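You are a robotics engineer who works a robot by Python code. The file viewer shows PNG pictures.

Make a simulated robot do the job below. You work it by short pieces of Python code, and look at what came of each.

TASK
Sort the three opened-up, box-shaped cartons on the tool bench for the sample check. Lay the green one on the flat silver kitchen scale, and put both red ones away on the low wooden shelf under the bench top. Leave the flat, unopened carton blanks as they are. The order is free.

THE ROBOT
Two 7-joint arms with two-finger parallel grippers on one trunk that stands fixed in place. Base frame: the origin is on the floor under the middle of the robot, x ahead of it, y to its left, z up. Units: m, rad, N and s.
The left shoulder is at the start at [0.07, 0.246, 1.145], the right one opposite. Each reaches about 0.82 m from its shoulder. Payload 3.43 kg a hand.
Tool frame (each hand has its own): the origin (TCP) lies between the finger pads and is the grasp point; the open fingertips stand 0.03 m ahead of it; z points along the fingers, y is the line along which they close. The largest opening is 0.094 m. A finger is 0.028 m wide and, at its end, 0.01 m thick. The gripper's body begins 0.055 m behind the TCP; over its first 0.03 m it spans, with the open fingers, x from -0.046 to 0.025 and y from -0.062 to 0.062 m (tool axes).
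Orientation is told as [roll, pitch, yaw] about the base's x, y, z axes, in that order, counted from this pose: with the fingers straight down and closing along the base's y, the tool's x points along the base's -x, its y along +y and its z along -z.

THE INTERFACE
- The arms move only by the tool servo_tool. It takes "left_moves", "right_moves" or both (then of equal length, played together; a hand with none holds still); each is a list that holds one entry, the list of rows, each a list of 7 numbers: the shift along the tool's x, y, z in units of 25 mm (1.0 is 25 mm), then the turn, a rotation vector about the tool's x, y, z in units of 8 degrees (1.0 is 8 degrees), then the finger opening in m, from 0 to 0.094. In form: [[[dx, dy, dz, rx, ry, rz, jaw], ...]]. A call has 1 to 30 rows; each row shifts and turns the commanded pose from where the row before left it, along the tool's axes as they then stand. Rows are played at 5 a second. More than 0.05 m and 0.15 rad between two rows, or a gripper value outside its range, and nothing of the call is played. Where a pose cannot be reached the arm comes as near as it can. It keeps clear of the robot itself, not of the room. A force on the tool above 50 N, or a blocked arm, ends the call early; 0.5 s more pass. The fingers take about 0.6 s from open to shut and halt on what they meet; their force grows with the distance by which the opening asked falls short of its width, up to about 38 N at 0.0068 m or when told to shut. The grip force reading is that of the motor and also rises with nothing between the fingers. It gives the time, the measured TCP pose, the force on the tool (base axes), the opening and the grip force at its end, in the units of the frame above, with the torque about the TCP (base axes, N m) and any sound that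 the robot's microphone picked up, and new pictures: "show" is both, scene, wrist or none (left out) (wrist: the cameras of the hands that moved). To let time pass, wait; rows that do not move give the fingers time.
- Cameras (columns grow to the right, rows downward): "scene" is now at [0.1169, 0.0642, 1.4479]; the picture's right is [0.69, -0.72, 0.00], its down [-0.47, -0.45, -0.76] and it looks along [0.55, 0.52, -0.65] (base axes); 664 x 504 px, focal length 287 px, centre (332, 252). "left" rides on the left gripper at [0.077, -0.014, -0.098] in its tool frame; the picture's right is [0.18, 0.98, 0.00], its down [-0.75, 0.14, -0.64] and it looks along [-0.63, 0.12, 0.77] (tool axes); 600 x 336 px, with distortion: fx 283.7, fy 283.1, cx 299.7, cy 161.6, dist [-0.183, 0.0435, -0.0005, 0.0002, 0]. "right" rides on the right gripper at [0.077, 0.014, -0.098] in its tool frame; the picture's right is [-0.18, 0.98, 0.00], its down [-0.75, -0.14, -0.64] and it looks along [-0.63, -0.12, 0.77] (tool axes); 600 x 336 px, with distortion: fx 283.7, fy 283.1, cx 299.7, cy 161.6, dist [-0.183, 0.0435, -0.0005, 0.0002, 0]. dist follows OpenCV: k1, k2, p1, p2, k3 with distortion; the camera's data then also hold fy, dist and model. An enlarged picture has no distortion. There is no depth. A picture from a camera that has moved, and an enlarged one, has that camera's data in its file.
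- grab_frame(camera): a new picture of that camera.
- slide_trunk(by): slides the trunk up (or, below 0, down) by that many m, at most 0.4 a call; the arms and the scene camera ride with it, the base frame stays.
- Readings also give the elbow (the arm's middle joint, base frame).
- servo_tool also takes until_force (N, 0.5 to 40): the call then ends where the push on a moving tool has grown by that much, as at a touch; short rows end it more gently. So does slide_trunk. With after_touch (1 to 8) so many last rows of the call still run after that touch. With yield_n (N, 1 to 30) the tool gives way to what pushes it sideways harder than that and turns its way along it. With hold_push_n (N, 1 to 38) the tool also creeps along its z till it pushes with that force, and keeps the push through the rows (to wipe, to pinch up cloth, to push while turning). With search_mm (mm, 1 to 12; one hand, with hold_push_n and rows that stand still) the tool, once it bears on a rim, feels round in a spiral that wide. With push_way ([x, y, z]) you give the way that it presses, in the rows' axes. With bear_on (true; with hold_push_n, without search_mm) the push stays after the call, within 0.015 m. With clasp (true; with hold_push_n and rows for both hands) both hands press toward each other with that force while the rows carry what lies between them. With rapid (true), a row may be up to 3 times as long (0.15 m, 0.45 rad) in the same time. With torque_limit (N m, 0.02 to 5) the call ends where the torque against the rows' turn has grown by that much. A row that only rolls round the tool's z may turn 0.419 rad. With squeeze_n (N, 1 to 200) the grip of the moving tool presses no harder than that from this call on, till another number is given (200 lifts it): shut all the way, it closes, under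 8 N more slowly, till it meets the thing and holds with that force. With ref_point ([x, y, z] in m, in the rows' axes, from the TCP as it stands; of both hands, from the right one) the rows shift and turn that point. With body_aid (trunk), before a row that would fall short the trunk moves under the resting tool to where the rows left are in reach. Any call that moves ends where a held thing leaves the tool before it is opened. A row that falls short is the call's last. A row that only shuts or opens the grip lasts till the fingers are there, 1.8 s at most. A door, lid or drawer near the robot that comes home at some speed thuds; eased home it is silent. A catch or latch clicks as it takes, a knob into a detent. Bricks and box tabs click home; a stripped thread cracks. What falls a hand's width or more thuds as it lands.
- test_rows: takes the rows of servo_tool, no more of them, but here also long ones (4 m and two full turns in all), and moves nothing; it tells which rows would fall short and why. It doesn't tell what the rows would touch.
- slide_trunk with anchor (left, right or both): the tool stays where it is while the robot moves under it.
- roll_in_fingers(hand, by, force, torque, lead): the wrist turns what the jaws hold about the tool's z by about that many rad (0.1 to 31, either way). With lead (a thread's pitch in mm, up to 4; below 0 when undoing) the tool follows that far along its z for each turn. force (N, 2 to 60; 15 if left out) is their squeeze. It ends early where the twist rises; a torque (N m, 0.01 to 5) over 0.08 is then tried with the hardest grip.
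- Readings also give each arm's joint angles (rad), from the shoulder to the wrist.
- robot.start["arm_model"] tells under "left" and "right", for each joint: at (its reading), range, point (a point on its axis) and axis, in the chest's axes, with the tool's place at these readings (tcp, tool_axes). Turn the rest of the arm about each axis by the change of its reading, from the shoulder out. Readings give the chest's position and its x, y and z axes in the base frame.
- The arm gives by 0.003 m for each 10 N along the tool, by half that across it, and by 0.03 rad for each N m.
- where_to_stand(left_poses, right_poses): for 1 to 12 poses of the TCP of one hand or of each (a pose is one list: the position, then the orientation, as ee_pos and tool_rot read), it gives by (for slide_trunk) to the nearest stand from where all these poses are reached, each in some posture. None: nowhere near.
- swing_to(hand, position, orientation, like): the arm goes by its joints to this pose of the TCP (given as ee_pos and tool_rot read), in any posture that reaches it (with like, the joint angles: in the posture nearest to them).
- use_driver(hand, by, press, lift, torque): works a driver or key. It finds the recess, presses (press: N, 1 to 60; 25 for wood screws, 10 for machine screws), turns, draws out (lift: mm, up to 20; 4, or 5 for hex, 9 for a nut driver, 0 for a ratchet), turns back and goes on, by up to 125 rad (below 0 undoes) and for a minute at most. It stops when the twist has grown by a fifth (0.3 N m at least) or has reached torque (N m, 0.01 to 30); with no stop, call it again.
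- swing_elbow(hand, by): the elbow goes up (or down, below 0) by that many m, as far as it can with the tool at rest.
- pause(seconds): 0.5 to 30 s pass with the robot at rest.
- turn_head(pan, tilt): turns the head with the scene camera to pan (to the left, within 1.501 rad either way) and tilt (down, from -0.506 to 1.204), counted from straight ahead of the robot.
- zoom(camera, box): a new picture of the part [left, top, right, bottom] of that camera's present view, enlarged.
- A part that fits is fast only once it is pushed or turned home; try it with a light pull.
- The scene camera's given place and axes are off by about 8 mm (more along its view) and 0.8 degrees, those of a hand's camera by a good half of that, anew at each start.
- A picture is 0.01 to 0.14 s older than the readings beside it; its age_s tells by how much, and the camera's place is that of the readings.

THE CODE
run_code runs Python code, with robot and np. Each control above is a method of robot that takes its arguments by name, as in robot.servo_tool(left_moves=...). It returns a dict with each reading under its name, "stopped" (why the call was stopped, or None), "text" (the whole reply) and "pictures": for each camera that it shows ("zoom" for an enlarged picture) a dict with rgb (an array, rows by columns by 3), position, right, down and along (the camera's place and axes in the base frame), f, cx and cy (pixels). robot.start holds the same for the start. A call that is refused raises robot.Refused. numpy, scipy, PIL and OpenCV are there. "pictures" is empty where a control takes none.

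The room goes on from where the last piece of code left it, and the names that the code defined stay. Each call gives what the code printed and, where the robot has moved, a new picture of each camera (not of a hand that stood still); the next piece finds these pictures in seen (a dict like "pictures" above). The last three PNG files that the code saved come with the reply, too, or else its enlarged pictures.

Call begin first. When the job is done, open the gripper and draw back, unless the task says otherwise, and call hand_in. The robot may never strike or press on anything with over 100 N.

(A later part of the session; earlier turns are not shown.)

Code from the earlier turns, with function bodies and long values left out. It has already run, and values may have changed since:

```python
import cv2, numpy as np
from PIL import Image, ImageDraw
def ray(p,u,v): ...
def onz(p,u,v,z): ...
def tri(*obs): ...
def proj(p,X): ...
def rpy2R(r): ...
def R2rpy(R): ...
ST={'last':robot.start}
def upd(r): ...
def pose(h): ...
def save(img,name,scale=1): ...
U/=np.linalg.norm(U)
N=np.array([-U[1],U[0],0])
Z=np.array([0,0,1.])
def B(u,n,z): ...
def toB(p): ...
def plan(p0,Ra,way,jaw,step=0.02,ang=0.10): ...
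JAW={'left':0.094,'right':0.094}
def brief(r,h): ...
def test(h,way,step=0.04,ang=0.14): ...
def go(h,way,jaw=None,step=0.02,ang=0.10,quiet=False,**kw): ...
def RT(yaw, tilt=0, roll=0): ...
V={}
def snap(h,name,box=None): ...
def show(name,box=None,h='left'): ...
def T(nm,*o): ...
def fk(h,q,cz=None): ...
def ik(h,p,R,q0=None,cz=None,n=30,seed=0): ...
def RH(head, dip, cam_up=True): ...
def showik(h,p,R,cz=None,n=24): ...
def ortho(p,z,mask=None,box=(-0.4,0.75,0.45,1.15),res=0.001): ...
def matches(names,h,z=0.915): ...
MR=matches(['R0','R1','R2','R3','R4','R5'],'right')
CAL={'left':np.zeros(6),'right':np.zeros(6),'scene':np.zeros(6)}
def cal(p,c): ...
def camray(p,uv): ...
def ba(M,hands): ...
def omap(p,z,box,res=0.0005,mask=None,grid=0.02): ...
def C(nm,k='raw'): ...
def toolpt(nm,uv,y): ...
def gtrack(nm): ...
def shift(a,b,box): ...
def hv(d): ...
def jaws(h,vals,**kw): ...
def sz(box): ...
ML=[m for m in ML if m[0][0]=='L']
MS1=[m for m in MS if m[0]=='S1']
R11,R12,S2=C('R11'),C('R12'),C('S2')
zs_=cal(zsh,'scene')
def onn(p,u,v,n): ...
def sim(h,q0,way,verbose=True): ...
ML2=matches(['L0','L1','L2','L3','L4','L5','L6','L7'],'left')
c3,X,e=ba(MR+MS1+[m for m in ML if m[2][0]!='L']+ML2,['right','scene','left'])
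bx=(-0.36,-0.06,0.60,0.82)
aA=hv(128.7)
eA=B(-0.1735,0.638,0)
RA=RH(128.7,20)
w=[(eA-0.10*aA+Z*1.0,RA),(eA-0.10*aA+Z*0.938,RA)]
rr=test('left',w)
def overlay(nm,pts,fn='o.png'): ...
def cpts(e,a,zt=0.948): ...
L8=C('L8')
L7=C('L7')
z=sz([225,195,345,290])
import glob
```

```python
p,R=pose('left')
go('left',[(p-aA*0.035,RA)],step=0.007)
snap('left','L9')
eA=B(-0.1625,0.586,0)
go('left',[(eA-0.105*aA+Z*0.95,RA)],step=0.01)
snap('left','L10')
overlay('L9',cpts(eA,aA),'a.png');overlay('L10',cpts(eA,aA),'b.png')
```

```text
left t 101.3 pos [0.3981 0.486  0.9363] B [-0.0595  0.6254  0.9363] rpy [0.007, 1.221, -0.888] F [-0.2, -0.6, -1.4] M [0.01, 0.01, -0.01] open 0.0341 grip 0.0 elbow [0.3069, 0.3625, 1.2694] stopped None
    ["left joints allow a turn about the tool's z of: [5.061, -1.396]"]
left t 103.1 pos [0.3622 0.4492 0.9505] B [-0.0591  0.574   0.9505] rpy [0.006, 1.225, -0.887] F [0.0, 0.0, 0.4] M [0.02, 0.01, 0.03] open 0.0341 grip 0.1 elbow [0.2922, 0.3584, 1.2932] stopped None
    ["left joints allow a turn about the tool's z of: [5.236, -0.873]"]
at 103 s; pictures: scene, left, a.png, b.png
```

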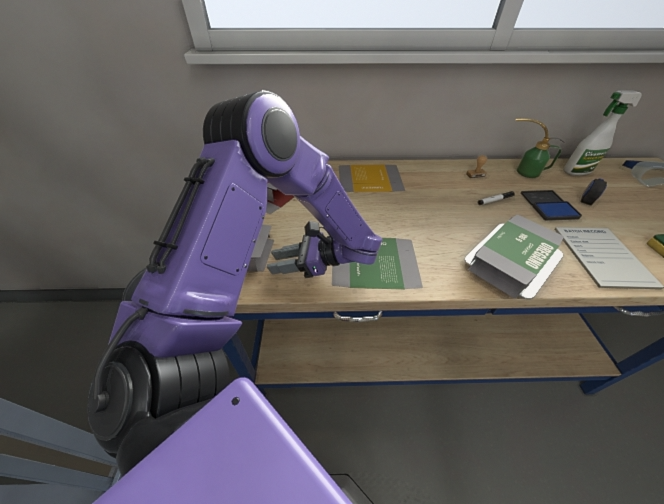

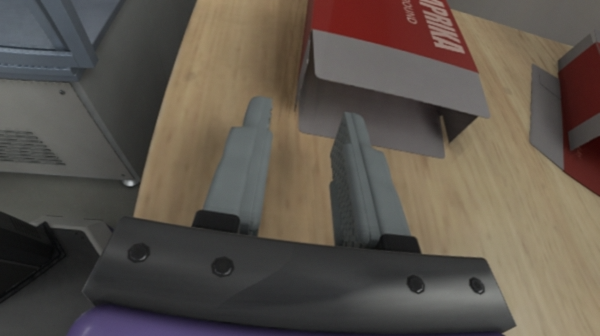

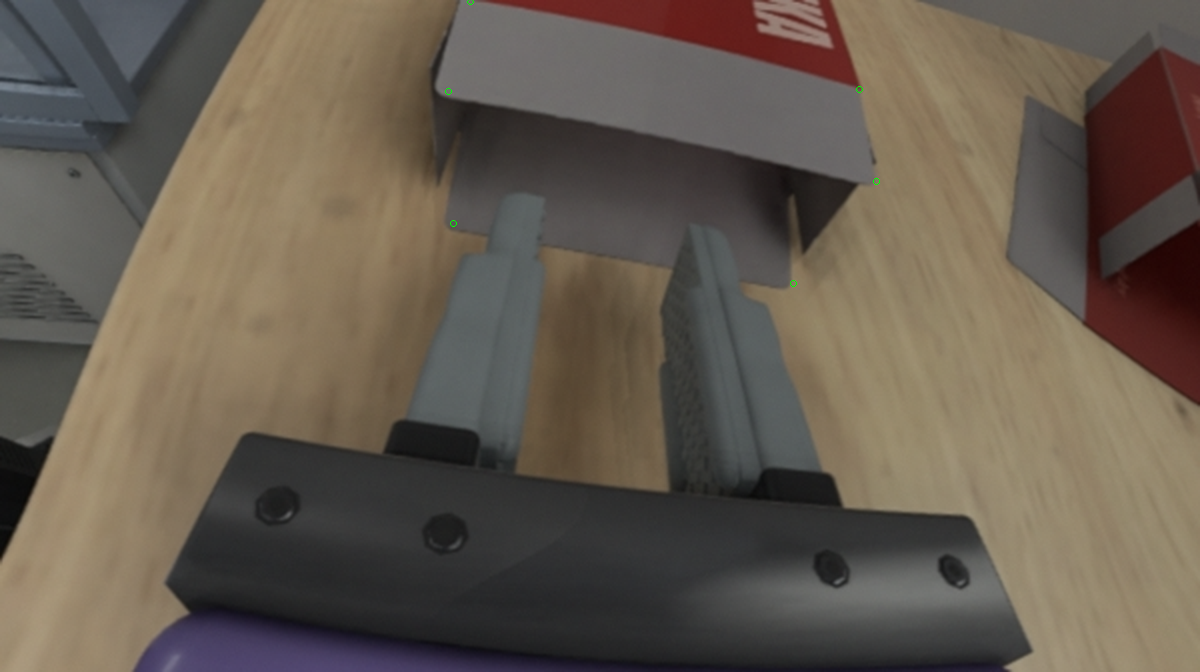

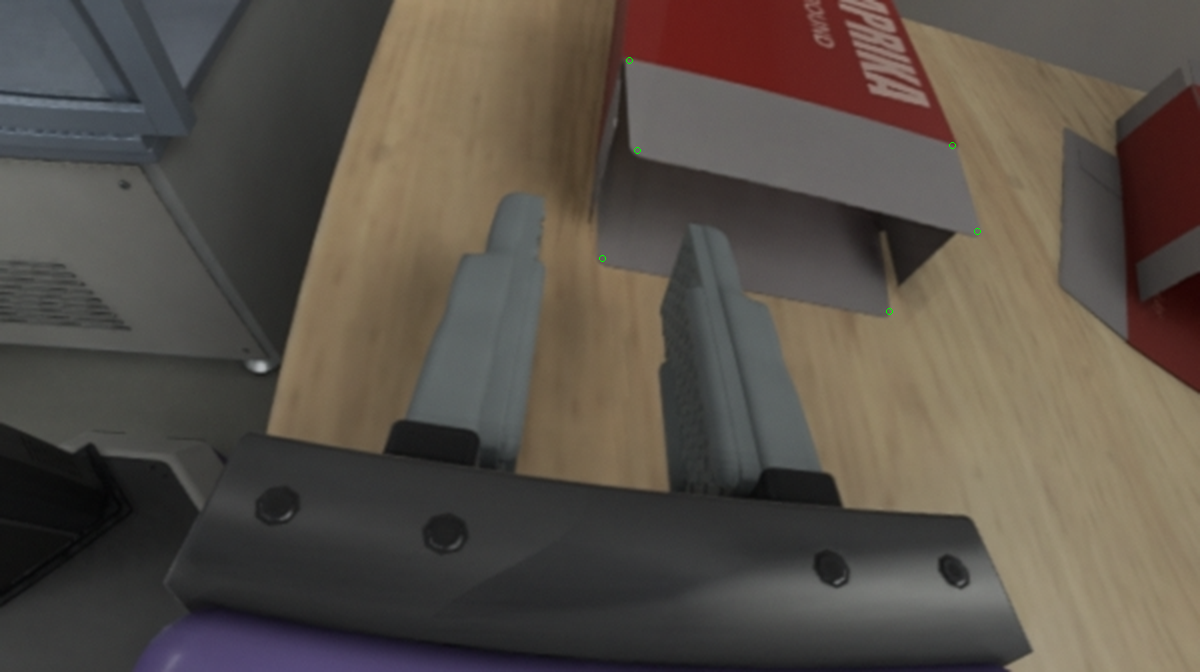

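```python
eA=B(-0.1615,0.585,0)
go('left',[(eA-0.085*aA+Z*0.936,RA),(eA-0.06*aA+Z*0.932,RA)],step=0.005,until_force=3)
snap('left','L11');overlay('L11',cpts(eA,aA),'a.png')
```

```text
left t 105.7 pos [0.3352 0.4816 0.9312] B [-0.1011  0.578   0.9312] rpy [0.01, 1.22, -0.887] F [-0.9, -0.3, 0.1] M [0.03, 0.0, 0.02] open 0.0341 grip 0.1 elbow [0.2873, 0.3843, 1.2871] stopped None
    ["left joints allow a turn about the tool's z of: [5.236, -1.222]"]
at 106 s; pictures: scene, left, a.png
```

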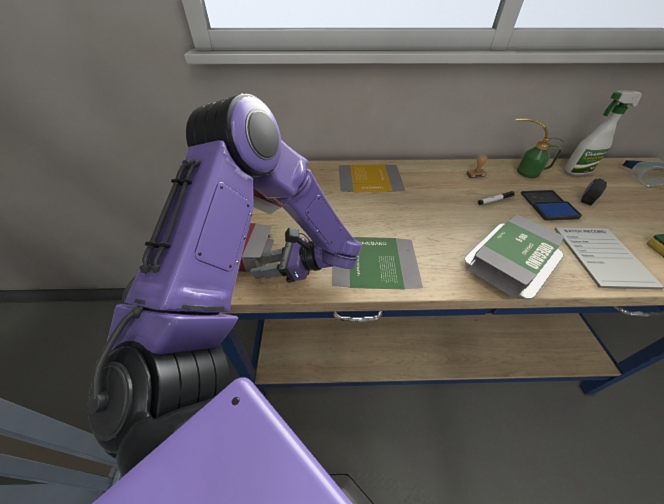

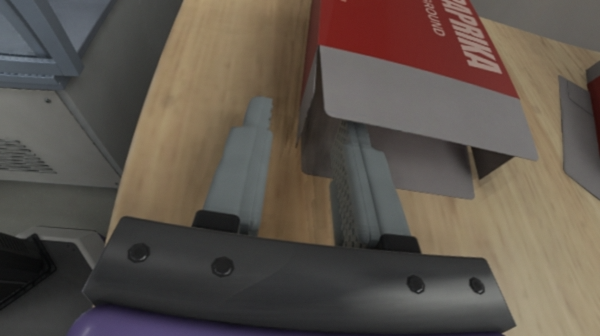

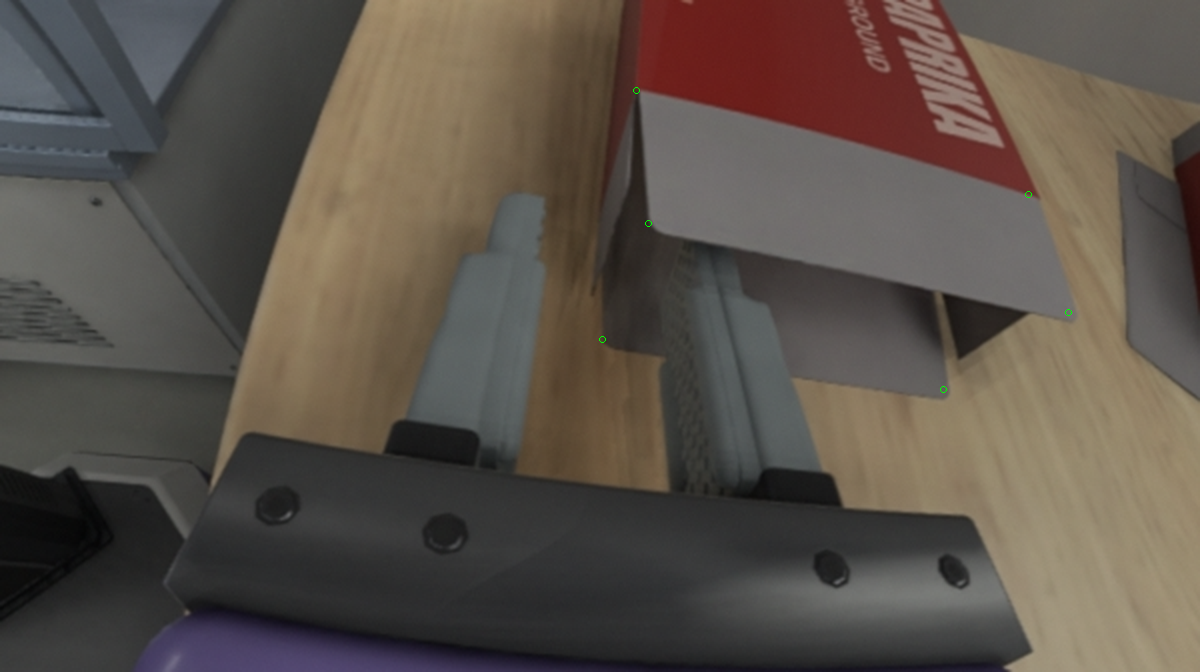

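```python
go('left',[(eA-0.04*aA+Z*0.9285,RA),(eA-0.021*aA+Z*0.9265,RA)],step=0.003,until_force=3)
snap('left','L12');overlay('L12',cpts(eA,aA),'a.png')
z=sz([225,205,335,295]);save(z['rgb'],'b.png',1.3)
```

```text
left t 109.2 pos [0.3125 0.5132 0.9274] B [-0.1394  0.5845  0.9274] rpy [-0.019, 1.22, -0.916] F [-0.4, -0.1, -0.5] M [0.01, -0.03, -0.02] open 0.0341 grip 0.1 elbow [0.2686, 0.4031, 1.2903] stopped None
    ["left joints allow a turn about the tool's z of: [5.236, -1.396]"]
at 109 s; pictures: scene, left, a.png, b.png
```

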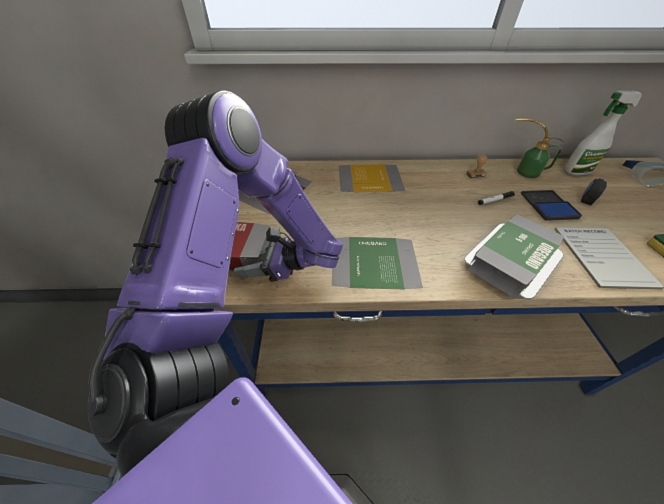

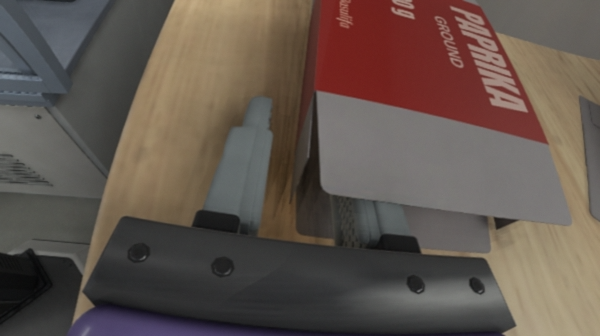

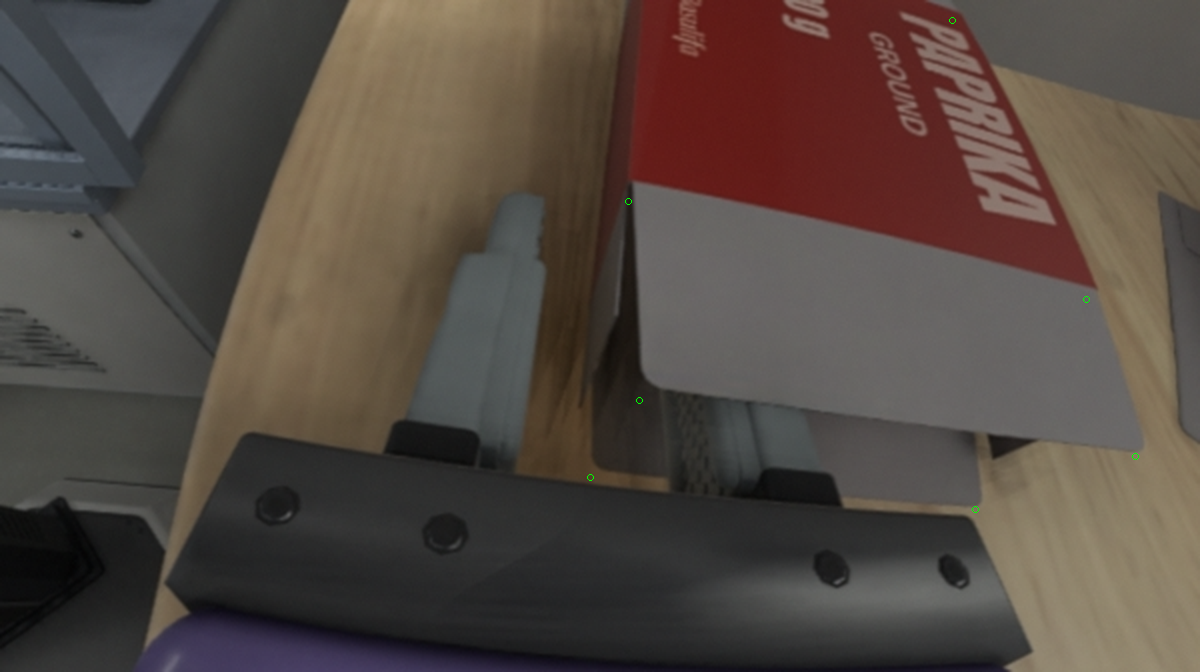

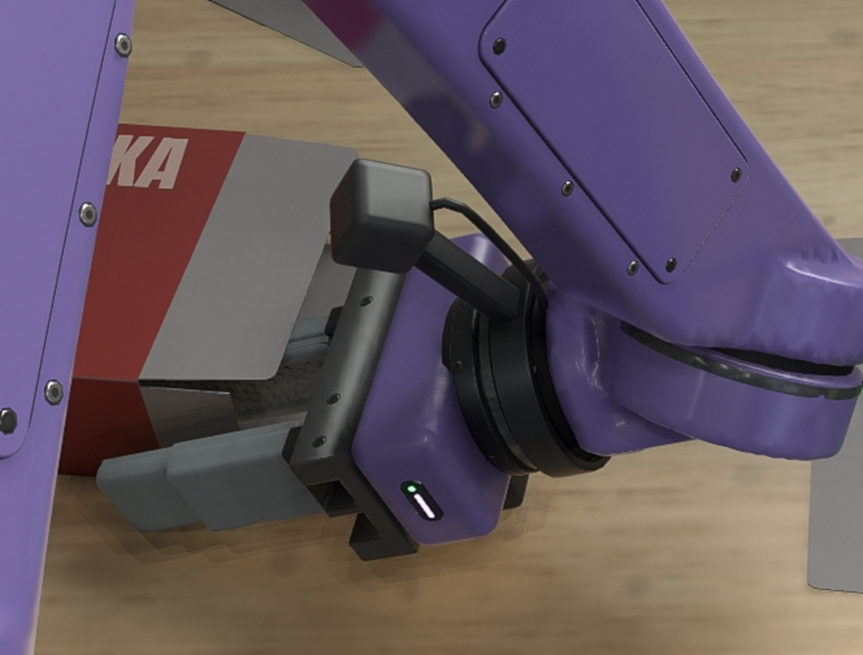

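```python
jaws('left',[0.028,0.022,0.016,0.011,0.007,0.003,0,0,0],squeeze_n=18)
snap('left','LgA');pG,RG=pose('left')
go('left',[(pG+Z*0.025,RG)],step=0.004)
snap('left','LgA2')
save(np.vstack([V['LgA']['raw']['rgb'],V['LgA2']['raw']['rgb']]),'a.png',1.5)
```

```text
left t 112.0 pos [0.3116 0.5149 0.9266] B [-0.1413  0.585   0.9266] rpy [-0.011, 1.221, -0.907] F [-0.3, 0.2, 0.2] M [0.06, 0.0, -0.02] open 0.0041 grip 20.2 elbow [0.2722, 0.4034, 1.2885] stopped None
    ["left joints allow a turn about the tool's z of: [5.236, -1.396]"]
left t 113.9 pos [0.3104 0.5162 0.9532] B [-0.143   0.5851  0.9532] rpy [-0.016, 1.219, -0.91] F [0.4, 0.2, -0.6] M [-0.01, 0.01, -0.03] open 0.0041 grip 19.7 elbow [0.2576, 0.3998, 1.3096] stopped None
    ["left joints allow a turn about the tool's z of: [5.236, -1.396]"]
at 114 s; pictures: scene, left, a.png
```

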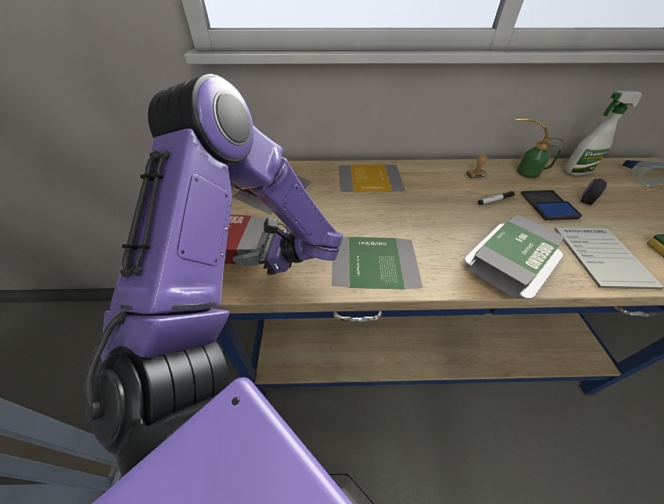

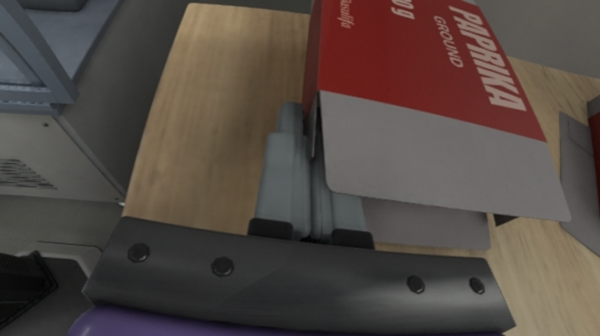

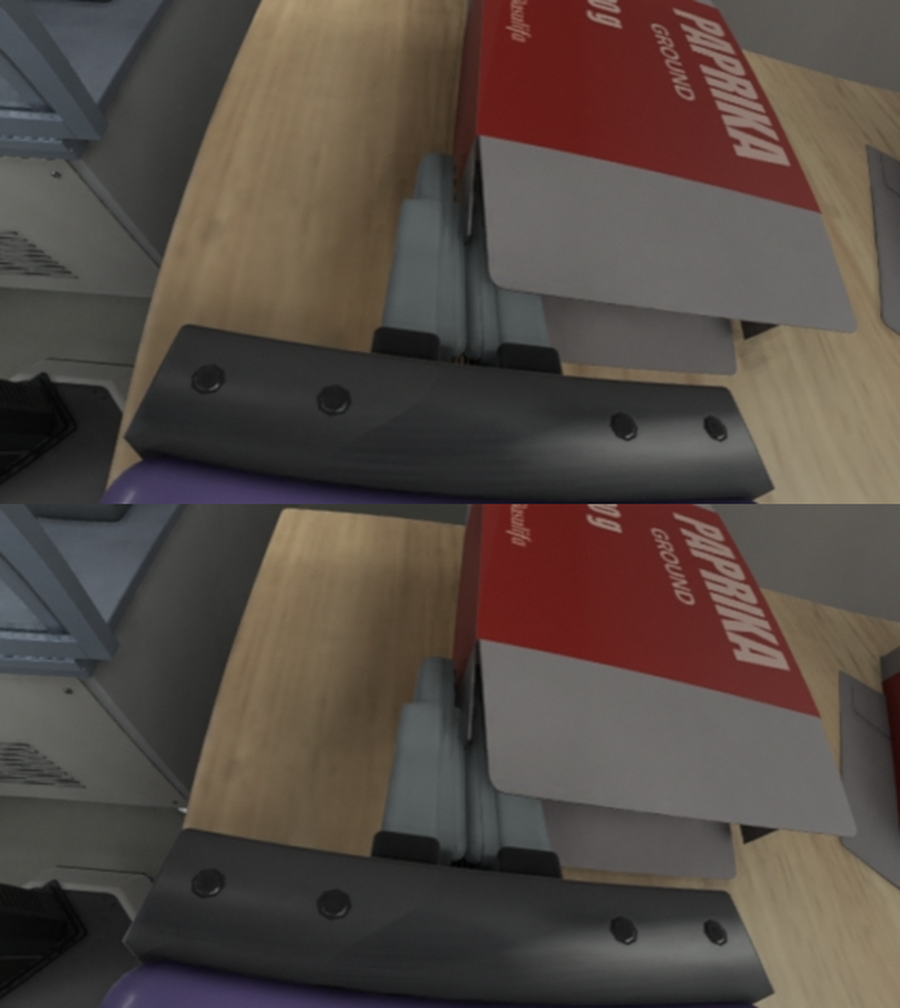

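```python
OBS={'top':([-0.35,0.486,0.85],[1.4,1.13,0.897]),'apron':([-0.31,0.525,0.70],[1.3,1.1,0.85]),'handle':([0.05,0.485,0.77],[0.24,0.53,0.82]),'leg':([-0.31,0.525,0],[-0.235,0.59,0.85]),'machine':([-1.2,-1.0,0],[-0.38,0.26,1.9]),'shelf':([-0.26,0.535,0.18],[1.25,1.1,0.245])}
def bd(P,b): return np.linalg.norm(np.maximum(0,np.maximum(np.array(b[0])-P,P-np.array(b[1]))),axis=-1)
def clear(h='left',q=None,cz=None,pr=True):
    if q is None: q=ST['last'][h+'_joint angles']
    p,R,pts=fk(h,q,cz);Bm=np.stack([U,N,Z]);t=np.linspace(0,1,12)[:,None]
    segs={'upper':(pts[1],pts[3]),'fore':(pts[3],pts[5]),'wrist':(pts[5],p-R[:,2]*0.12),'cam':(p+R@[0.077,0,-0.098],p+R@[0.077,0,-0.1])}
    out=[]
    for s,(a,b) in segs.items():
        P=(a+(b-a)*t)@Bm.T;d={k:bd(P,o).min() for k,o in OBS.items()};k=min(d,key=d.get);out.append((s,k,round(float(d[k]),3)))
    if pr: print('   q',np.round(q,2),'elbB',np.round(toB(pts[3]),3),'wrB',np.round(toB(pts[5]),3),out)
    return min(o[2] for o in out[:3])
def tgo(h,w,**k):
    p,R=pose(h);rows=plan(p,R,w,JAW[h],0.04,0.14);s=1
    while len(rows)>30: s+=.5;rows=plan(p,R,w,JAW[h],0.04*s,0.14*s)
    r=robot.test_rows(**{h+'_moves':[rows]})
    if 'every row' not in r['text']: print('NOT MOVED:',r['text']);return None
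    r=go(h,w,**k);clear(h);return r
tgo('right',[(B(0.68,0.06,1.06),RH(0,20))],step=0.03)
tgo('left',[(pG+Z*0.11,RG),(B(0.05,0.60,1.05),RH(65,20))],step=0.015,ang=0.07)
tgo('left',[(B(0.22,0.52,1.05),RH(15,20))],step=0.015,ang=0.07)
```

```text
right t 115.4 pos [ 0.5235 -0.4369  1.0623] B [0.6794 0.0584 1.0623] rpy [-0.008, 1.221, 3.136] F [0.0, 0.4, -0.1] M [0.02, 0.0, -0.04] open 0.094 grip 0.2 elbow [0.0281, -0.5299, 1.1971] stopped None
    ["right joints allow a turn about the tool's z of: [3.142, -5.236]"]
   q [0.87 1.88 2.12 2.21 0.35 0.44 1.19] elbB [ 0.395 -0.355  1.2  ] wrB [ 0.553 -0.068  1.128] [('upper', 'machine', 0.603), ('fore', 'top', 0.6), ('wrist', 'top', 0.548), ('cam', 'top', 0.547)]
left t 120.3 pos [0.4593 0.389  1.0483] B [0.0523 0.5996 1.0483] rpy [-0.024, 1.222, -2.025] F [-0.1, -0.2, -0.1] M [-0.01, 0.05, 0.01] open 0.0041 grip 20.0 elbow [0.2176, 0.326, 1.3859] stopped None
    ["left joints allow a turn about the tool's z of: [3.491, -2.094]"]
   q [2.7  0.29 0.16 2.28 0.75 1.64 2.09] elbB [-0.076  0.381  1.386] wrB [0.114 0.431 1.113] [('upper', 'machine', 0.257), ('fore', 'top', 0.223), ('wrist', 'top', 0.193), ('cam', 'top', 0.257)]
left t 123.3 pos [0.5218 0.2122 1.0485] B [0.2211 0.5181 1.0485] rpy [-0.003, 1.225, -2.884] F [0.7, -1.1, -0.7] M [0.02, 0.02, 0.0] open 0.0041 grip 19.8 elbow [0.2181, 0.3149, 1.3886] stopped None
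    ["left joints allow a turn about the tool's z of: [1.396, -2.618]"]
   q [2.68 0.27 0.37 2.38 0.29 1.29 2.19] elbB [-0.065  0.377  1.387] wrB [0.129 0.363 1.114] [('upper', 'machine', 0.256), ('fore', 'top', 0.249), ('wrist', 'top', 0.204), ('cam', 'top', 0.26)]
at 123 s; pictures: scene, right, left
```

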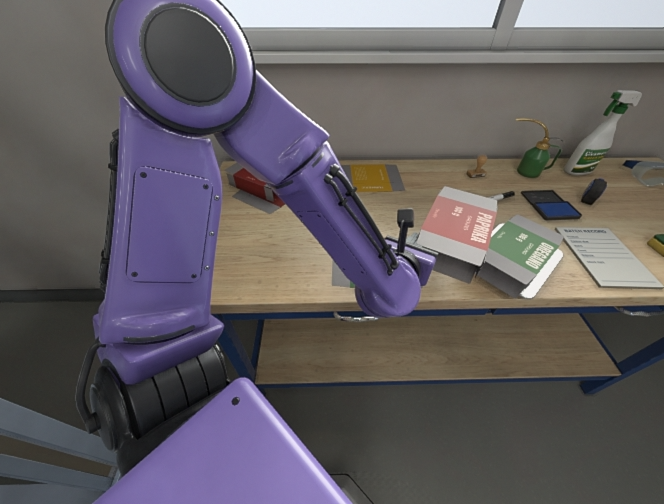

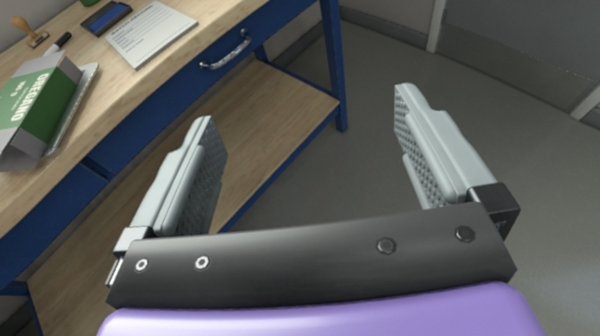

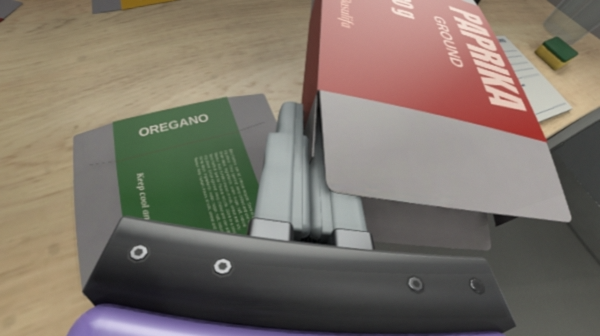

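```python
tgo('left',[(B(0.30,0.35,1.04),RH(-25,20))],step=0.015,ang=0.07)
tgo('left',[(B(0.29,0.34,0.92),RH(-25,20))],step=0.015,ang=0.07)
tgo('left',[(B(0.27,0.33,0.82),RH(-25,20))],step=0.015,ang=0.07)
```

```text
left t 126.4 pos [0.4564 0.0381 1.0435] B [0.2973 0.3484 1.0435] rpy [-0.009, 1.223, 2.692] F [-0.1, -0.2, -0.5] M [0.03, 0.03, 0.0] open 0.0041 grip 20.0 elbow [0.2354, 0.3015, 1.3785] stopped None
    ["left joints allow a turn about the tool's z of: [1.396, -3.142]"]
   pos err [-0.0031  0.0008  0.0035]
   q [ 2.61  0.26  0.61  2.48 -0.09  1.11  2.26] elbB [-0.047  0.38   1.379] wrB [0.129 0.288 1.108] [('upper', 'machine', 0.257), ('fore', 'top', 0.289), ('wrist', 'top', 0.257), ('cam', 'top', 0.299)]
left t 128.7 pos [0.4473 0.037  0.9204] B [0.2916 0.3412 0.9204] rpy [0.016, 1.219, 2.722] F [-0.2, 0.9, 0.6] M [0.06, 0.01, 0.0] open 0.0041 grip 19.7 elbow [0.3234, 0.2295, 1.2959] stopped None
    ["left joints allow a turn about the tool's z of: [0.698, -2.967]"]
   q [ 2.19  0.    0.48  2.34 -0.44  1.52  2.29] elbB [0.064 0.392 1.296] wrB [0.124 0.281 0.985] [('upper', 'machine', 0.258), ('fore', 'top', 0.223), ('wrist', 'top', 0.194), ('cam', 'top', 0.211)]
left t 130.5 pos [0.4228 0.0441 0.8177] B [0.2692 0.329  0.8177] rpy [-0.01, 1.223, 2.698] F [-0.2, 0.0, 0.3] M [0.0, 0.01, 0.0] open 0.0041 grip 19.9 elbow [0.351, 0.1938, 1.1999] stopped None
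    ["left joints allow a turn about the tool's z of: [0.524, -2.618]"]
   q [ 1.86 -0.15  0.34  2.16 -0.63  1.79  2.26] elbB [0.113 0.383 1.199] wrB [0.101 0.269 0.883] [('upper', 'machine', 0.256), ('fore', 'top', 0.2), ('wrist', 'top', 0.195), ('cam', 'top', 0.181)]
at 131 s; pictures: scene, left
```

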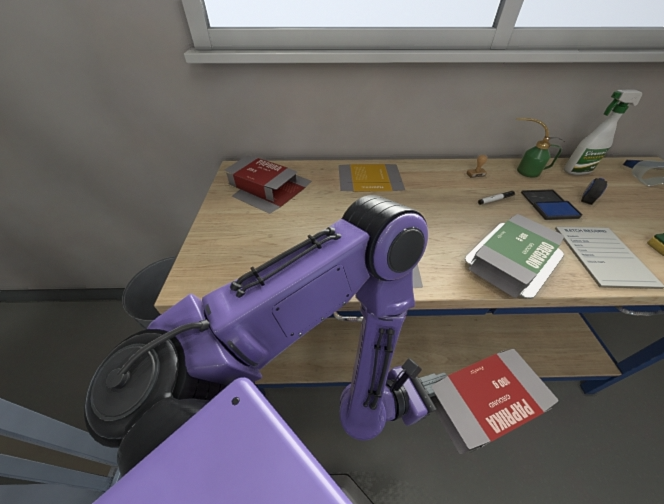

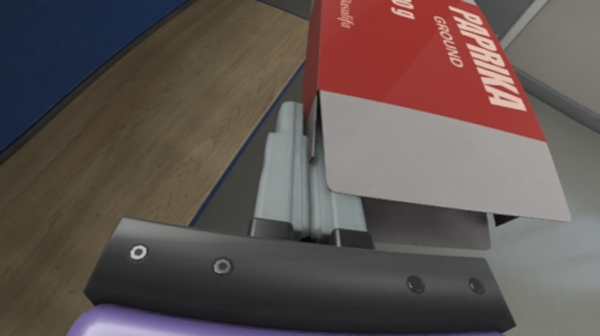

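```python
def circle(p,R,cz=None,n=40):
    sol=[s for s in ik('left',p,R,cz=cz,n=n) if s[5]>0]
    sol.sort(key=lambda s:s[2]);last=-9
    for s in sol:
        if s[2]-last>0.25: clear('left',s,cz);last=s[2]
print('now');circle(B(0.27,0.33,0.82),RH(-25,20))
print('low');circle(B(0.24,0.31,0.60),RH(-25,20))
for cz in (0.75,0.6):
    print('shelf1',cz);circle(B(0.22,0.63,0.275),RH(35,20),cz)
    print('shelf2',cz);circle(B(-0.02,0.63,0.275),RH(45,20),cz)
```

```text
now
   q [ 1.94 -0.4   0.26  2.16 -0.49  1.78  2.5 ] elbB [0.142 0.319 1.215] wrB [0.102 0.27  0.885] [('upper', 'machine', 0.256), ('fore', 'top', 0.213), ('wrist', 'top', 0.194), ('cam', 'top', 0.181)]
   q [ 1.49  0.49  0.72  2.16 -0.88  1.56  1.72] elbB [-0.023  0.493  1.102] wrB [0.102 0.27  0.885] [('upper', 'top', 0.205), ('fore', 'top', 0.142), ('wrist', 'top', 0.194), ('cam', 'top', 0.181)]
   q [ 1.16  0.72  1.05  2.16 -0.93  1.37  1.49] elbB [-0.097  0.493  1.038] wrB [0.102 0.27  0.885] [('upper', 'top', 0.141), ('fore', 'top', 0.113), ('wrist', 'top', 0.194), ('cam', 'top', 0.181)]
   q [ 0.9   0.8   1.31  2.16 -0.94  1.25  1.37] elbB [-0.135  0.477  1.001] wrB [0.102 0.27  0.885] [('upper', 'top', 0.105), ('fore', 'top', 0.095), ('wrist', 'top', 0.194), ('cam', 'top', 0.181)]
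   q [ 0.45  0.81  1.76  2.16 -0.92  1.06  1.16] elbB [-0.186  0.43   0.949] wrB [0.102 0.27  0.885] [('upper', 'top', 0.076), ('fore', 'top', 0.076), ('wrist', 'top', 0.194), ('cam', 'top', 0.181)]
   q [-0.15  0.56  2.36  2.16 -0.75  0.74  0.7 ] elbB [-0.232  0.308  0.888] wrB [0.102 0.27  0.885] [('upper', 'machine', 0.156), ('fore', 'machine', 0.156), ('wrist', 'top', 0.194), ('cam', 'top', 0.181)]
low
   q [ 1.05 -0.07  0.27  1.38 -0.89  1.71  2.22] elbB [0.063 0.371 0.978] wrB [0.072 0.25  0.665] [('upper', 'top', 0.14), ('fore', 'top', 0.136), ('wrist', 'handle', 0.249), ('cam', 'handle', 0.207)]
   q [ 0.95  0.17  0.57  1.38 -1.1   1.56  2.07] elbB [0.007 0.403 0.957] wrB [0.072 0.25  0.665] [('upper', 'top', 0.102), ('fore', 'top', 0.102), ('wrist', 'handle', 0.249), ('cam', 'handle', 0.207)]
   q [ 0.65  0.44  1.08  1.38 -1.36  1.25  1.94] elbB [-0.085  0.403  0.919] wrB [0.072 0.25  0.665] [('upper', 'top', 0.086), ('fore', 'top', 0.086), ('wrist', 'handle', 0.249), ('cam', 'handle', 0.207)]
   q [ 0.45  0.5   1.38  1.38 -1.48  1.07  1.91] elbB [-0.126  0.383  0.902] wrB [0.072 0.25  0.665] [('upper', 'top', 0.103), ('fore', 'top', 0.103), ('wrist', 'handle', 0.249), ('cam', 'handle', 0.207)]
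shelf1 0.75
   q [1.33 0.02 0.21 1.09 0.26 1.35 2.44] elbB [0.07  0.417 0.652] wrB [0.188 0.454 0.34 ] [('upper', 'apron', 0.118), ('fore', 'apron', 0.118), ('wrist', 'shelf', 0.073), ('cam', 'shelf', 0.136)]
   q [ 1.26  0.19  0.49  1.09 -0.01  1.44  2.26] elbB [0.036 0.44  0.639] wrB [0.188 0.454 0.34 ] [('upper', 'apron', 0.105), ('fore', 'apron', 0.105), ('wrist', 'shelf', 0.073), ('cam', 'shelf', 0.136)]
   q [ 1.16  0.33  0.78  1.09 -0.25  1.5   2.09] elbB [0.    0.452 0.618] wrB [0.188 0.454 0.34 ] [('upper', 'apron', 0.11), ('fore', 'apron', 0.11), ('wrist', 'shelf', 0.073), ('cam', 'shelf', 0.136)]
   q [ 0.87  0.47  1.36  1.09 -0.65  1.5   1.81] elbB [-0.055  0.443  0.571] wrB [0.188 0.454 0.34 ] [('upper', 'apron', 0.152), ('fore', 'shelf', 0.125), ('wrist', 'shelf', 0.073), ('cam', 'shelf', 0.136)]
   q [ 0.69  0.48  1.68  1.09 -0.84  1.44  1.69] elbB [-0.076  0.424  0.544] wrB [0.188 0.454 0.34 ] [('upper', 'apron', 0.181), ('fore', 'shelf', 0.125), ('wrist', 'shelf', 0.073), ('cam', 'shelf', 0.136)]
   q [ 0.5   0.43  2.03  1.09 -1.03  1.34  1.58] elbB [-0.091  0.394  0.516] wrB [0.188 0.454 0.34 ] [('upper', 'leg', 0.194), ('fore', 'shelf', 0.125), ('wrist', 'shelf', 0.073), ('cam', 'shelf', 0.136)]
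shelf2 0.75
   q [-0.19 -0.33 -2.57  1.59 -1.58  0.23  1.36] elbB [-0.09   0.15   0.471] wrB [-0.021  0.451  0.34 ] [('upper', 'machine', 0.256), ('fore', 'shelf', 0.126), ('wrist', 'shelf', 0.073), ('cam', 'shelf', 0.136)]
   q [ 1.16 -0.4  -0.68  1.59  0.7   1.09 -2.79] elbB [0.115 0.327 0.62 ] wrB [-0.021  0.451  0.34 ] [('upper', 'apron', 0.214), ('fore', 'shelf', 0.127), ('wrist', 'shelf', 0.073), ('cam', 'shelf', 0.136)]
   q [ 1.38  0.07 -0.18  1.59  0.19  1.5   3.  ] elbB [0.054 0.439 0.667] wrB [-0.021  0.451  0.34 ] [('upper', 'apron', 0.092), ('fore', 'apron', 0.092), ('wrist', 'shelf', 0.073), ('cam', 'shelf', 0.136)]
   q [ 1.28  0.74  0.46  1.59 -0.49  1.77  2.33] elbB [-0.107  0.501  0.661] wrB [-0.021  0.451  0.34 ] [('upper', 'apron', 0.046), ('fore', 'apron', 0.046), ('wrist', 'shelf', 0.073), ('cam', 'shelf', 0.136)]
   q [ 0.83  1.01  1.16  1.59 -0.82  1.71  2.01] elbB [-0.201  0.474  0.623] wrB [-0.021  0.451  0.34 ] [('upper', 'leg', 0.061), ('fore', 'leg', 0.061), ('wrist', 'shelf', 0.073), ('cam', 'shelf', 0.136)]
   q [ 0.41  1.04  1.71  1.59 -0.96  1.62  1.87] elbB [-0.239  0.442  0.595] wrB [-0.021  0.451  0.34 ] [('upper', 'leg', 0.083), ('fore', 'leg', 0.083), ('wrist', 'shelf', 0.073), ('cam', 'shelf', 0.136)]
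shelf1 0.6
   q [1.85 0.09 0.23 1.65 0.27 1.43 2.39] elbB [0.064 0.439 0.652] wrB [0.188 0.454 0.34 ] [('upper', 'apron', 0.098), ('fore', 'apron', 0.098), ('wrist', 'shelf', 0.073), ('cam', 'shelf', 0.136)]
   q [ 1.73  0.39  0.52  1.65 -0.03  1.62  2.07] elbB [0.002 0.486 0.618] wrB [0.188 0.454 0.34 ] [('upper', 'apron', 0.091), ('fore', 'apron', 0.091), ('wrist', 'shelf', 0.073), ('cam', 'shelf', 0.136)]
   q [ 1.49  0.63  0.89  1.65 -0.34  1.74  1.75] elbB [-0.058  0.505  0.563] wrB [0.188 0.454 0.34 ] [('upper', 'apron', 0.139), ('fore', 'shelf', 0.125), ('wrist', 'shelf', 0.073), ('cam', 'shelf', 0.136)]
   q [ 1.3   0.73  1.16  1.65 -0.5   1.77  1.58] elbB [-0.087  0.503  0.526] wrB [0.188 0.454 0.34 ] [('upper', 'leg', 0.149), ('fore', 'shelf', 0.125), ('wrist', 'shelf', 0.073), ('cam', 'shelf', 0.136)]
   q [ 1.09  0.77  1.42  1.65 -0.63  1.76  1.45] elbB [-0.109  0.493  0.491] wrB [0.188 0.454 0.34 ] [('upper', 'leg', 0.13), ('fore', 'shelf', 0.125), ('wrist', 'shelf', 0.073), ('cam', 'shelf', 0.136)]
   q [ 0.84  0.77  1.74  1.65 -0.76  1.73  1.31] elbB [-0.128  0.475  0.452] wrB [0.188 0.454 0.34 ] [('upper', 'leg', 0.119), ('fore', 'leg', 0.119), ('wrist', 'shelf', 0.073), ('cam', 'shelf', 0.136)]
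   q [ 0.53  0.68  2.15  1.65 -0.92  1.64  1.14] elbB [-0.142  0.435  0.4  ] wrB [0.188 0.454 0.34 ] [('upper', 'leg', 0.13), ('fore', 'shelf', 0.125), ('wrist', 'shelf', 0.073), ('cam', 'shelf', 0.136)]
shelf2 0.6
   q [ 1.72 -0.4  -0.49  2.11  0.35  1.2  -2.78] elbB [0.14  0.345 0.615] wrB [-0.021  0.451  0.34 ] [('upper', 'apron', 0.199), ('fore', 'shelf', 0.127), ('wrist', 'shelf', 0.073), ('cam', 'shelf', 0.136)]
   q [ 2.7   2.06 -0.24  2.11 -0.96  1.57  1.34] elbB [-0.326  0.378  0.458] wrB [-0.021  0.451  0.34 ] [('upper', 'machine', 0.127), ('fore', 'leg', 0.122), ('wrist', 'shelf', 0.073), ('cam', 'shelf', 0.136)]
   q [ 1.85  1.15  0.32  2.11 -0.64  1.84  1.92] elbB [-0.217  0.5    0.608] wrB [-0.021  0.451  0.34 ] [('upper', 'leg', 0.031), ('fore', 'leg', 0.031), ('wrist', 'shelf', 0.073), ('cam', 'shelf', 0.136)]
   q [ 1.62  1.31  0.61  2.11 -0.73  1.82  1.78] elbB [-0.252  0.485  0.581] wrB [-0.021  0.451  0.34 ] [('upper', 'leg', 0.04), ('fore', 'leg', 0.04), ('wrist', 'shelf', 0.073), ('cam', 'shelf', 0.136)]
   q [ 1.26  1.39  1.01  2.11 -0.78  1.79  1.7 ] elbB [-0.272  0.472  0.561] wrB [-0.021  0.451  0.34 ] [('upper', 'leg', 0.053), ('fore', 'leg', 0.053), ('wrist', 'shelf', 0.073), ('cam', 'shelf', 0.136)]
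   q [ 0.61  1.41  1.69  2.11 -0.82  1.76  1.62] elbB [-0.29   0.456  0.541] wrB [-0.021  0.451  0.34 ] [('upper', 'leg', 0.069), ('fore', 'leg', 0.069), ('wrist', 'shelf', 0.073), ('cam', 'shelf', 0.136)]
   q [ 0.12  1.38  2.22  2.11 -0.86  1.73  1.55] elbB [-0.302  0.442  0.524] wrB [-0.021  0.451  0.34 ] [('upper', 'leg', 0.083), ('fore', 'leg', 0.081), ('wrist', 'shelf', 0.073), ('cam', 'shelf', 0.136)]
at 131 s; pictures: none, as the robot has not moved
```

```python
tgo('left',[(B(0.26,0.31,0.72),RH(-22,20))],step=0.015,ang=0.07)
if clear(pr=False)>0.13:
    tgo('left',[(B(0.25,0.29,0.63),RH(-18,20))],step=0.015,ang=0.07)
```

```text
left t 132.4 pos [0.4028 0.0358 0.7198] B [0.2608 0.309  0.7198] rpy [0.006, 1.227, 2.762] F [0.2, 0.2, -0.3] M [0.04, 0.03, -0.02] open 0.0041 grip 19.6 elbow [0.3497, 0.1898, 1.0921] stopped None
    ["left joints allow a turn about the tool's z of: [5.236, -1.396]"]
   q [ 1.46 -0.16  0.3   1.84 -0.72  1.88  2.16] elbB [0.114 0.38  1.089] wrB [0.097 0.24  0.784] [('upper', 'top', 0.22), ('fore', 'top', 0.177), ('wrist', 'handle', 0.22), ('cam', 'handle', 0.201)]
left t 134.2 pos [0.3818 0.0306 0.6295] B [0.2496 0.2906 0.6295] rpy [0.011, 1.218, 2.834] F [-0.3, 0.3, -0.5] M [0.02, 0.0, 0.02] open 0.0041 grip 20.3 elbow [0.3137, 0.1943, 0.9986] stopped None
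    ["left joints allow a turn about the tool's z of: [0.873, -1.047]"]
   q [ 1.12 -0.15  0.31  1.49 -0.75  1.84  2.13] elbB [0.086 0.359 0.997] wrB [0.09  0.212 0.695] [('upper', 'top', 0.162), ('fore', 'top', 0.158), ('wrist', 'handle', 0.264), ('cam', 'handle', 0.226)]
at 134 s; pictures: scene, left
```

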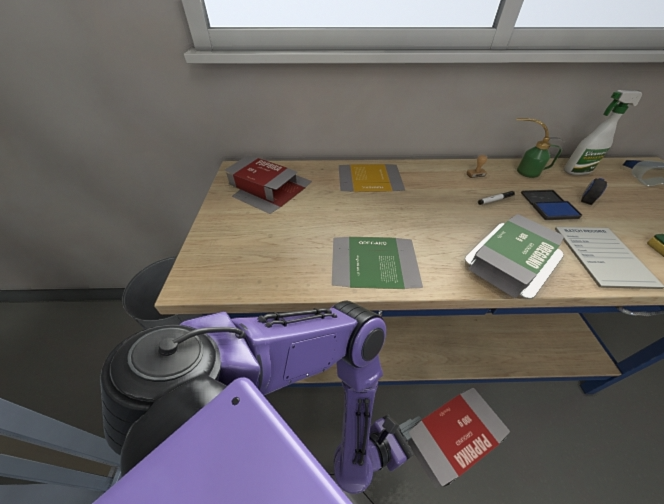

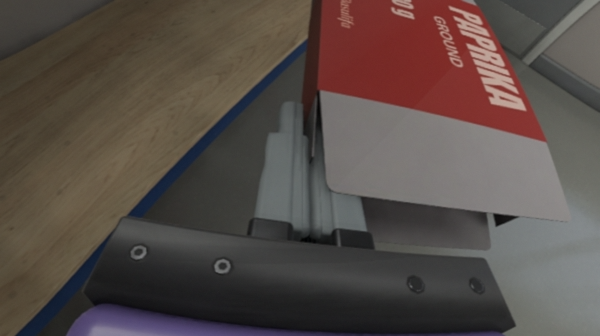

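```python
r=upd(robot.slide_trunk(by=-0.10));brief(r,'left');clear()
if not r['stopped']:
    r=upd(robot.slide_trunk(by=-0.10));brief(r,'left');clear()
print(r['chest position'])
```

```text
left t 136.0 pos [0.3823 0.0309 0.5305] B [0.2497 0.2911 0.5305] rpy [0.011, 1.218, 2.832] F [-1.4, 0.7, -0.3] M [0.04, 0.03, 0.02] open 0.0041 grip 19.7 elbow [0.3142, 0.1943, 0.8964] stopped None
   q [ 1.12 -0.15  0.31  1.49 -0.75  1.84  2.13] elbB [0.086 0.359 0.897] wrB [0.091 0.212 0.595] [('upper', 'top', 0.127), ('fore', 'top', 0.127), ('wrist', 'apron', 0.312), ('cam', 'handle', 0.26)]
left t 137.8 pos [0.383  0.0307 0.4302] B [0.2504 0.2915 0.4302] rpy [0.011, 1.218, 2.832] F [-0.1, -0.4, -0.2] M [0.01, -0.01, 0.01] open 0.0041 grip 19.9 elbow [0.3142, 0.1934, 0.7942] stopped None
   q [ 1.12 -0.15  0.31  1.49 -0.75  1.84  2.13] elbB [0.086 0.359 0.797] wrB [0.091 0.211 0.496] [('upper', 'handle', 0.126), ('fore', 'handle', 0.126), ('wrist', 'apron', 0.365), ('cam', 'apron', 0.31)]
[-0.0003, -0.0003, 0.9467]
at 138 s; pictures: scene, right, left
```

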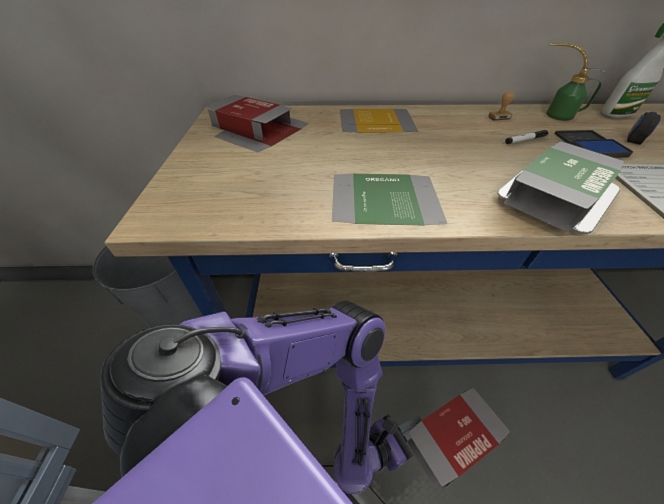

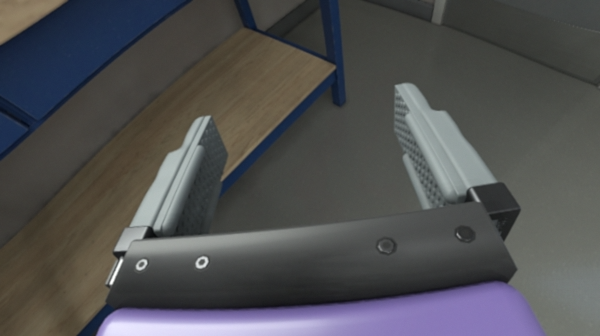

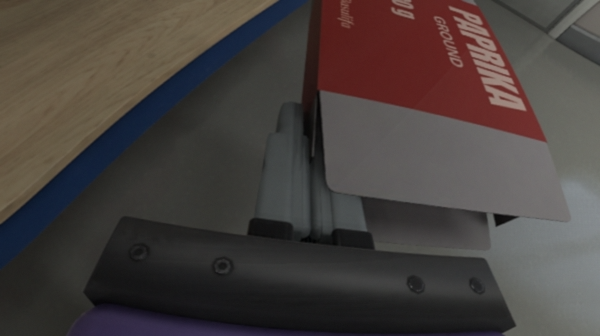

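```python
tgo('left',[(B(0.28,0.39,0.45),RH(10,20))],step=0.015,ang=0.07)
if clear(pr=False)>0.10:
    r=upd(robot.slide_trunk(by=-0.10));brief(r,'left');clear()
    print(r['chest position'])
    r=upd(robot.turn_head(pan=0.70,tilt=0.95))
```

```text
left t 139.9 pos [0.472  0.081  0.4506] B [0.2781 0.3899 0.4506] rpy [0.001, 1.22, -2.96] F [0.5, -0.5, -1.1] M [0.01, 0.0, 0.02] open 0.0041 grip 20.0 elbow [0.3249, 0.2186, 0.8032] stopped None
    ["left joints allow a turn about the tool's z of: [1.745, -1.222]"]
   q [ 1.14 -0.05  0.54  1.35 -0.43  1.84  2.07] elbB [0.076 0.381 0.805] wrB [0.177 0.243 0.516] [('upper', 'handle', 0.104), ('fore', 'handle', 0.104), ('wrist', 'apron', 0.309), ('cam', 'apron', 0.238)]
left t 141.8 pos [0.4715 0.0801 0.3513] B [0.2784 0.3889 0.3513] rpy [0.003, 1.22, -2.96] F [0.5, 0.1, 0.6] M [-0.01, 0.06, 0.01] open 0.0041 grip 19.3 elbow [0.3244, 0.2159, 0.7072] stopped None
   q [ 1.15 -0.05  0.54  1.35 -0.43  1.84  2.07] elbB [0.077 0.381 0.706] wrB [0.177 0.242 0.417] [('upper', 'handle', 0.122), ('fore', 'handle', 0.122), ('wrist', 'shelf', 0.281), ('cam', 'shelf', 0.292)]
[-0.0002, 0.0001, 0.8477]
at 143 s; pictures: scene, right, left
```

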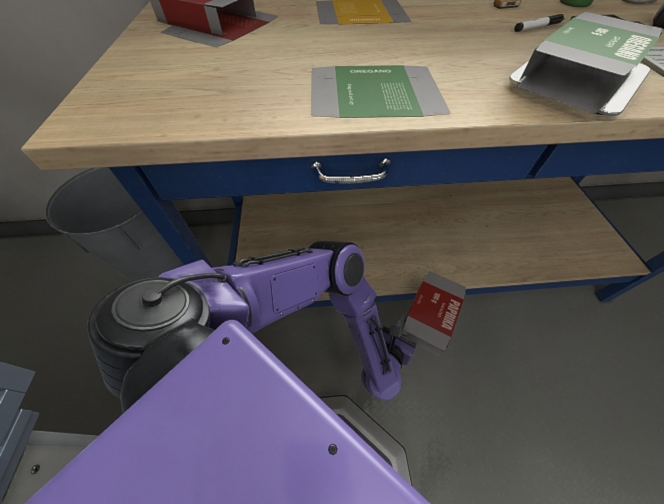

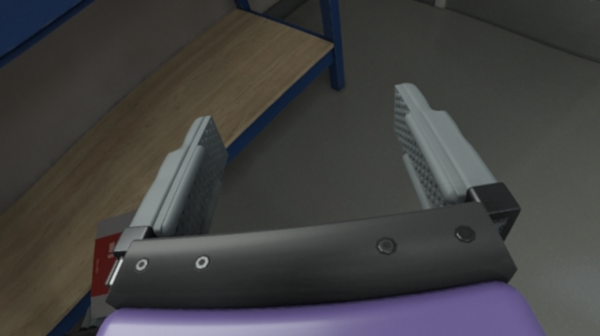

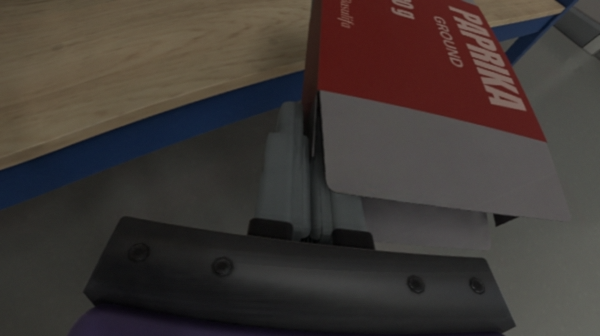

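```python
snap('left','L13');L13=C('L13')
for z in (0.23,0.24,0.25,0.26):
    print(z,[np.round(toB(onz(p,*uv,z))[:2],3) for p,uv in ((L13,(3,169)),(L13,(150,116)),(L13,(300,69)),(L13,(558,13)),(zs_,(660,304)),(R12,(780/2,424/2)))])
tgo('left',[(B(0.29,0.42,0.39),RH(25,20))],step=0.015,ang=0.07)
r=upd(robot.slide_trunk(by=-0.10,anchor='left'));brief(r,'left');clear();print(r['chest position'])
```

```text
0.23 [array([0.084, 0.546]), array([0.222, 0.545]), array([0.395, 0.547]), array([1.256, 0.543]), array([0.405, 0.544]), array([0.199, 0.545])]
0.24 [array([0.09 , 0.537]), array([0.223, 0.537]), array([0.387, 0.538]), array([1.211, 0.534]), array([0.402, 0.541]), array([0.2  , 0.539])]
0.25 [array([0.096, 0.528]), array([0.223, 0.528]), array([0.38 , 0.529]), array([1.165, 0.526]), array([0.399, 0.538]), array([0.201, 0.532])]
0.26 [array([0.103, 0.519]), array([0.223, 0.519]), array([0.373, 0.521]), array([1.12 , 0.517]), array([0.396, 0.534]), array([0.202, 0.525])]
left t 144.1 pos [0.502  0.0943 0.3896] B [0.2901 0.4204 0.3896] rpy [-0.013, 1.227, -2.722] F [0.0, 0.1, 0.3] M [0.03, 0.01, 0.0] open 0.0041 grip 19.6 elbow [0.333, 0.2135, 0.7253] stopped None
    ["left joints allow a turn about the tool's z of: [2.269, -1.571]"]
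   q [ 1.22 -0.04  0.65  1.33 -0.26  1.94  1.96] elbB [0.085 0.387 0.727] wrB [0.229 0.253 0.455] [('upper', 'handle', 0.107), ('fore', 'handle', 0.107), ('wrist', 'shelf', 0.288), ('cam', 'apron', 0.263)]
left t 146.2 pos [0.5025 0.0937 0.3899] B [0.2909 0.4203 0.3899] rpy [-0.016, 1.228, -2.723] F [0.6, -0.3, -0.3] M [0.01, 0.0, -0.01] open 0.0041 grip 20.0 elbow [0.3584, 0.2372, 0.7122] stopped None
   q [ 1.53  0.02  0.7   1.7  -0.2   2.09  1.88] elbB [0.091 0.418 0.711] wrB [0.23  0.253 0.454] [('upper', 'handle', 0.089), ('fore', 'handle', 0.089), ('wrist', 'shelf', 0.288), ('cam', 'apron', 0.264)]
[0.0002, -0.0012, 0.7461]
at 146 s; pictures: scene, right, left
```

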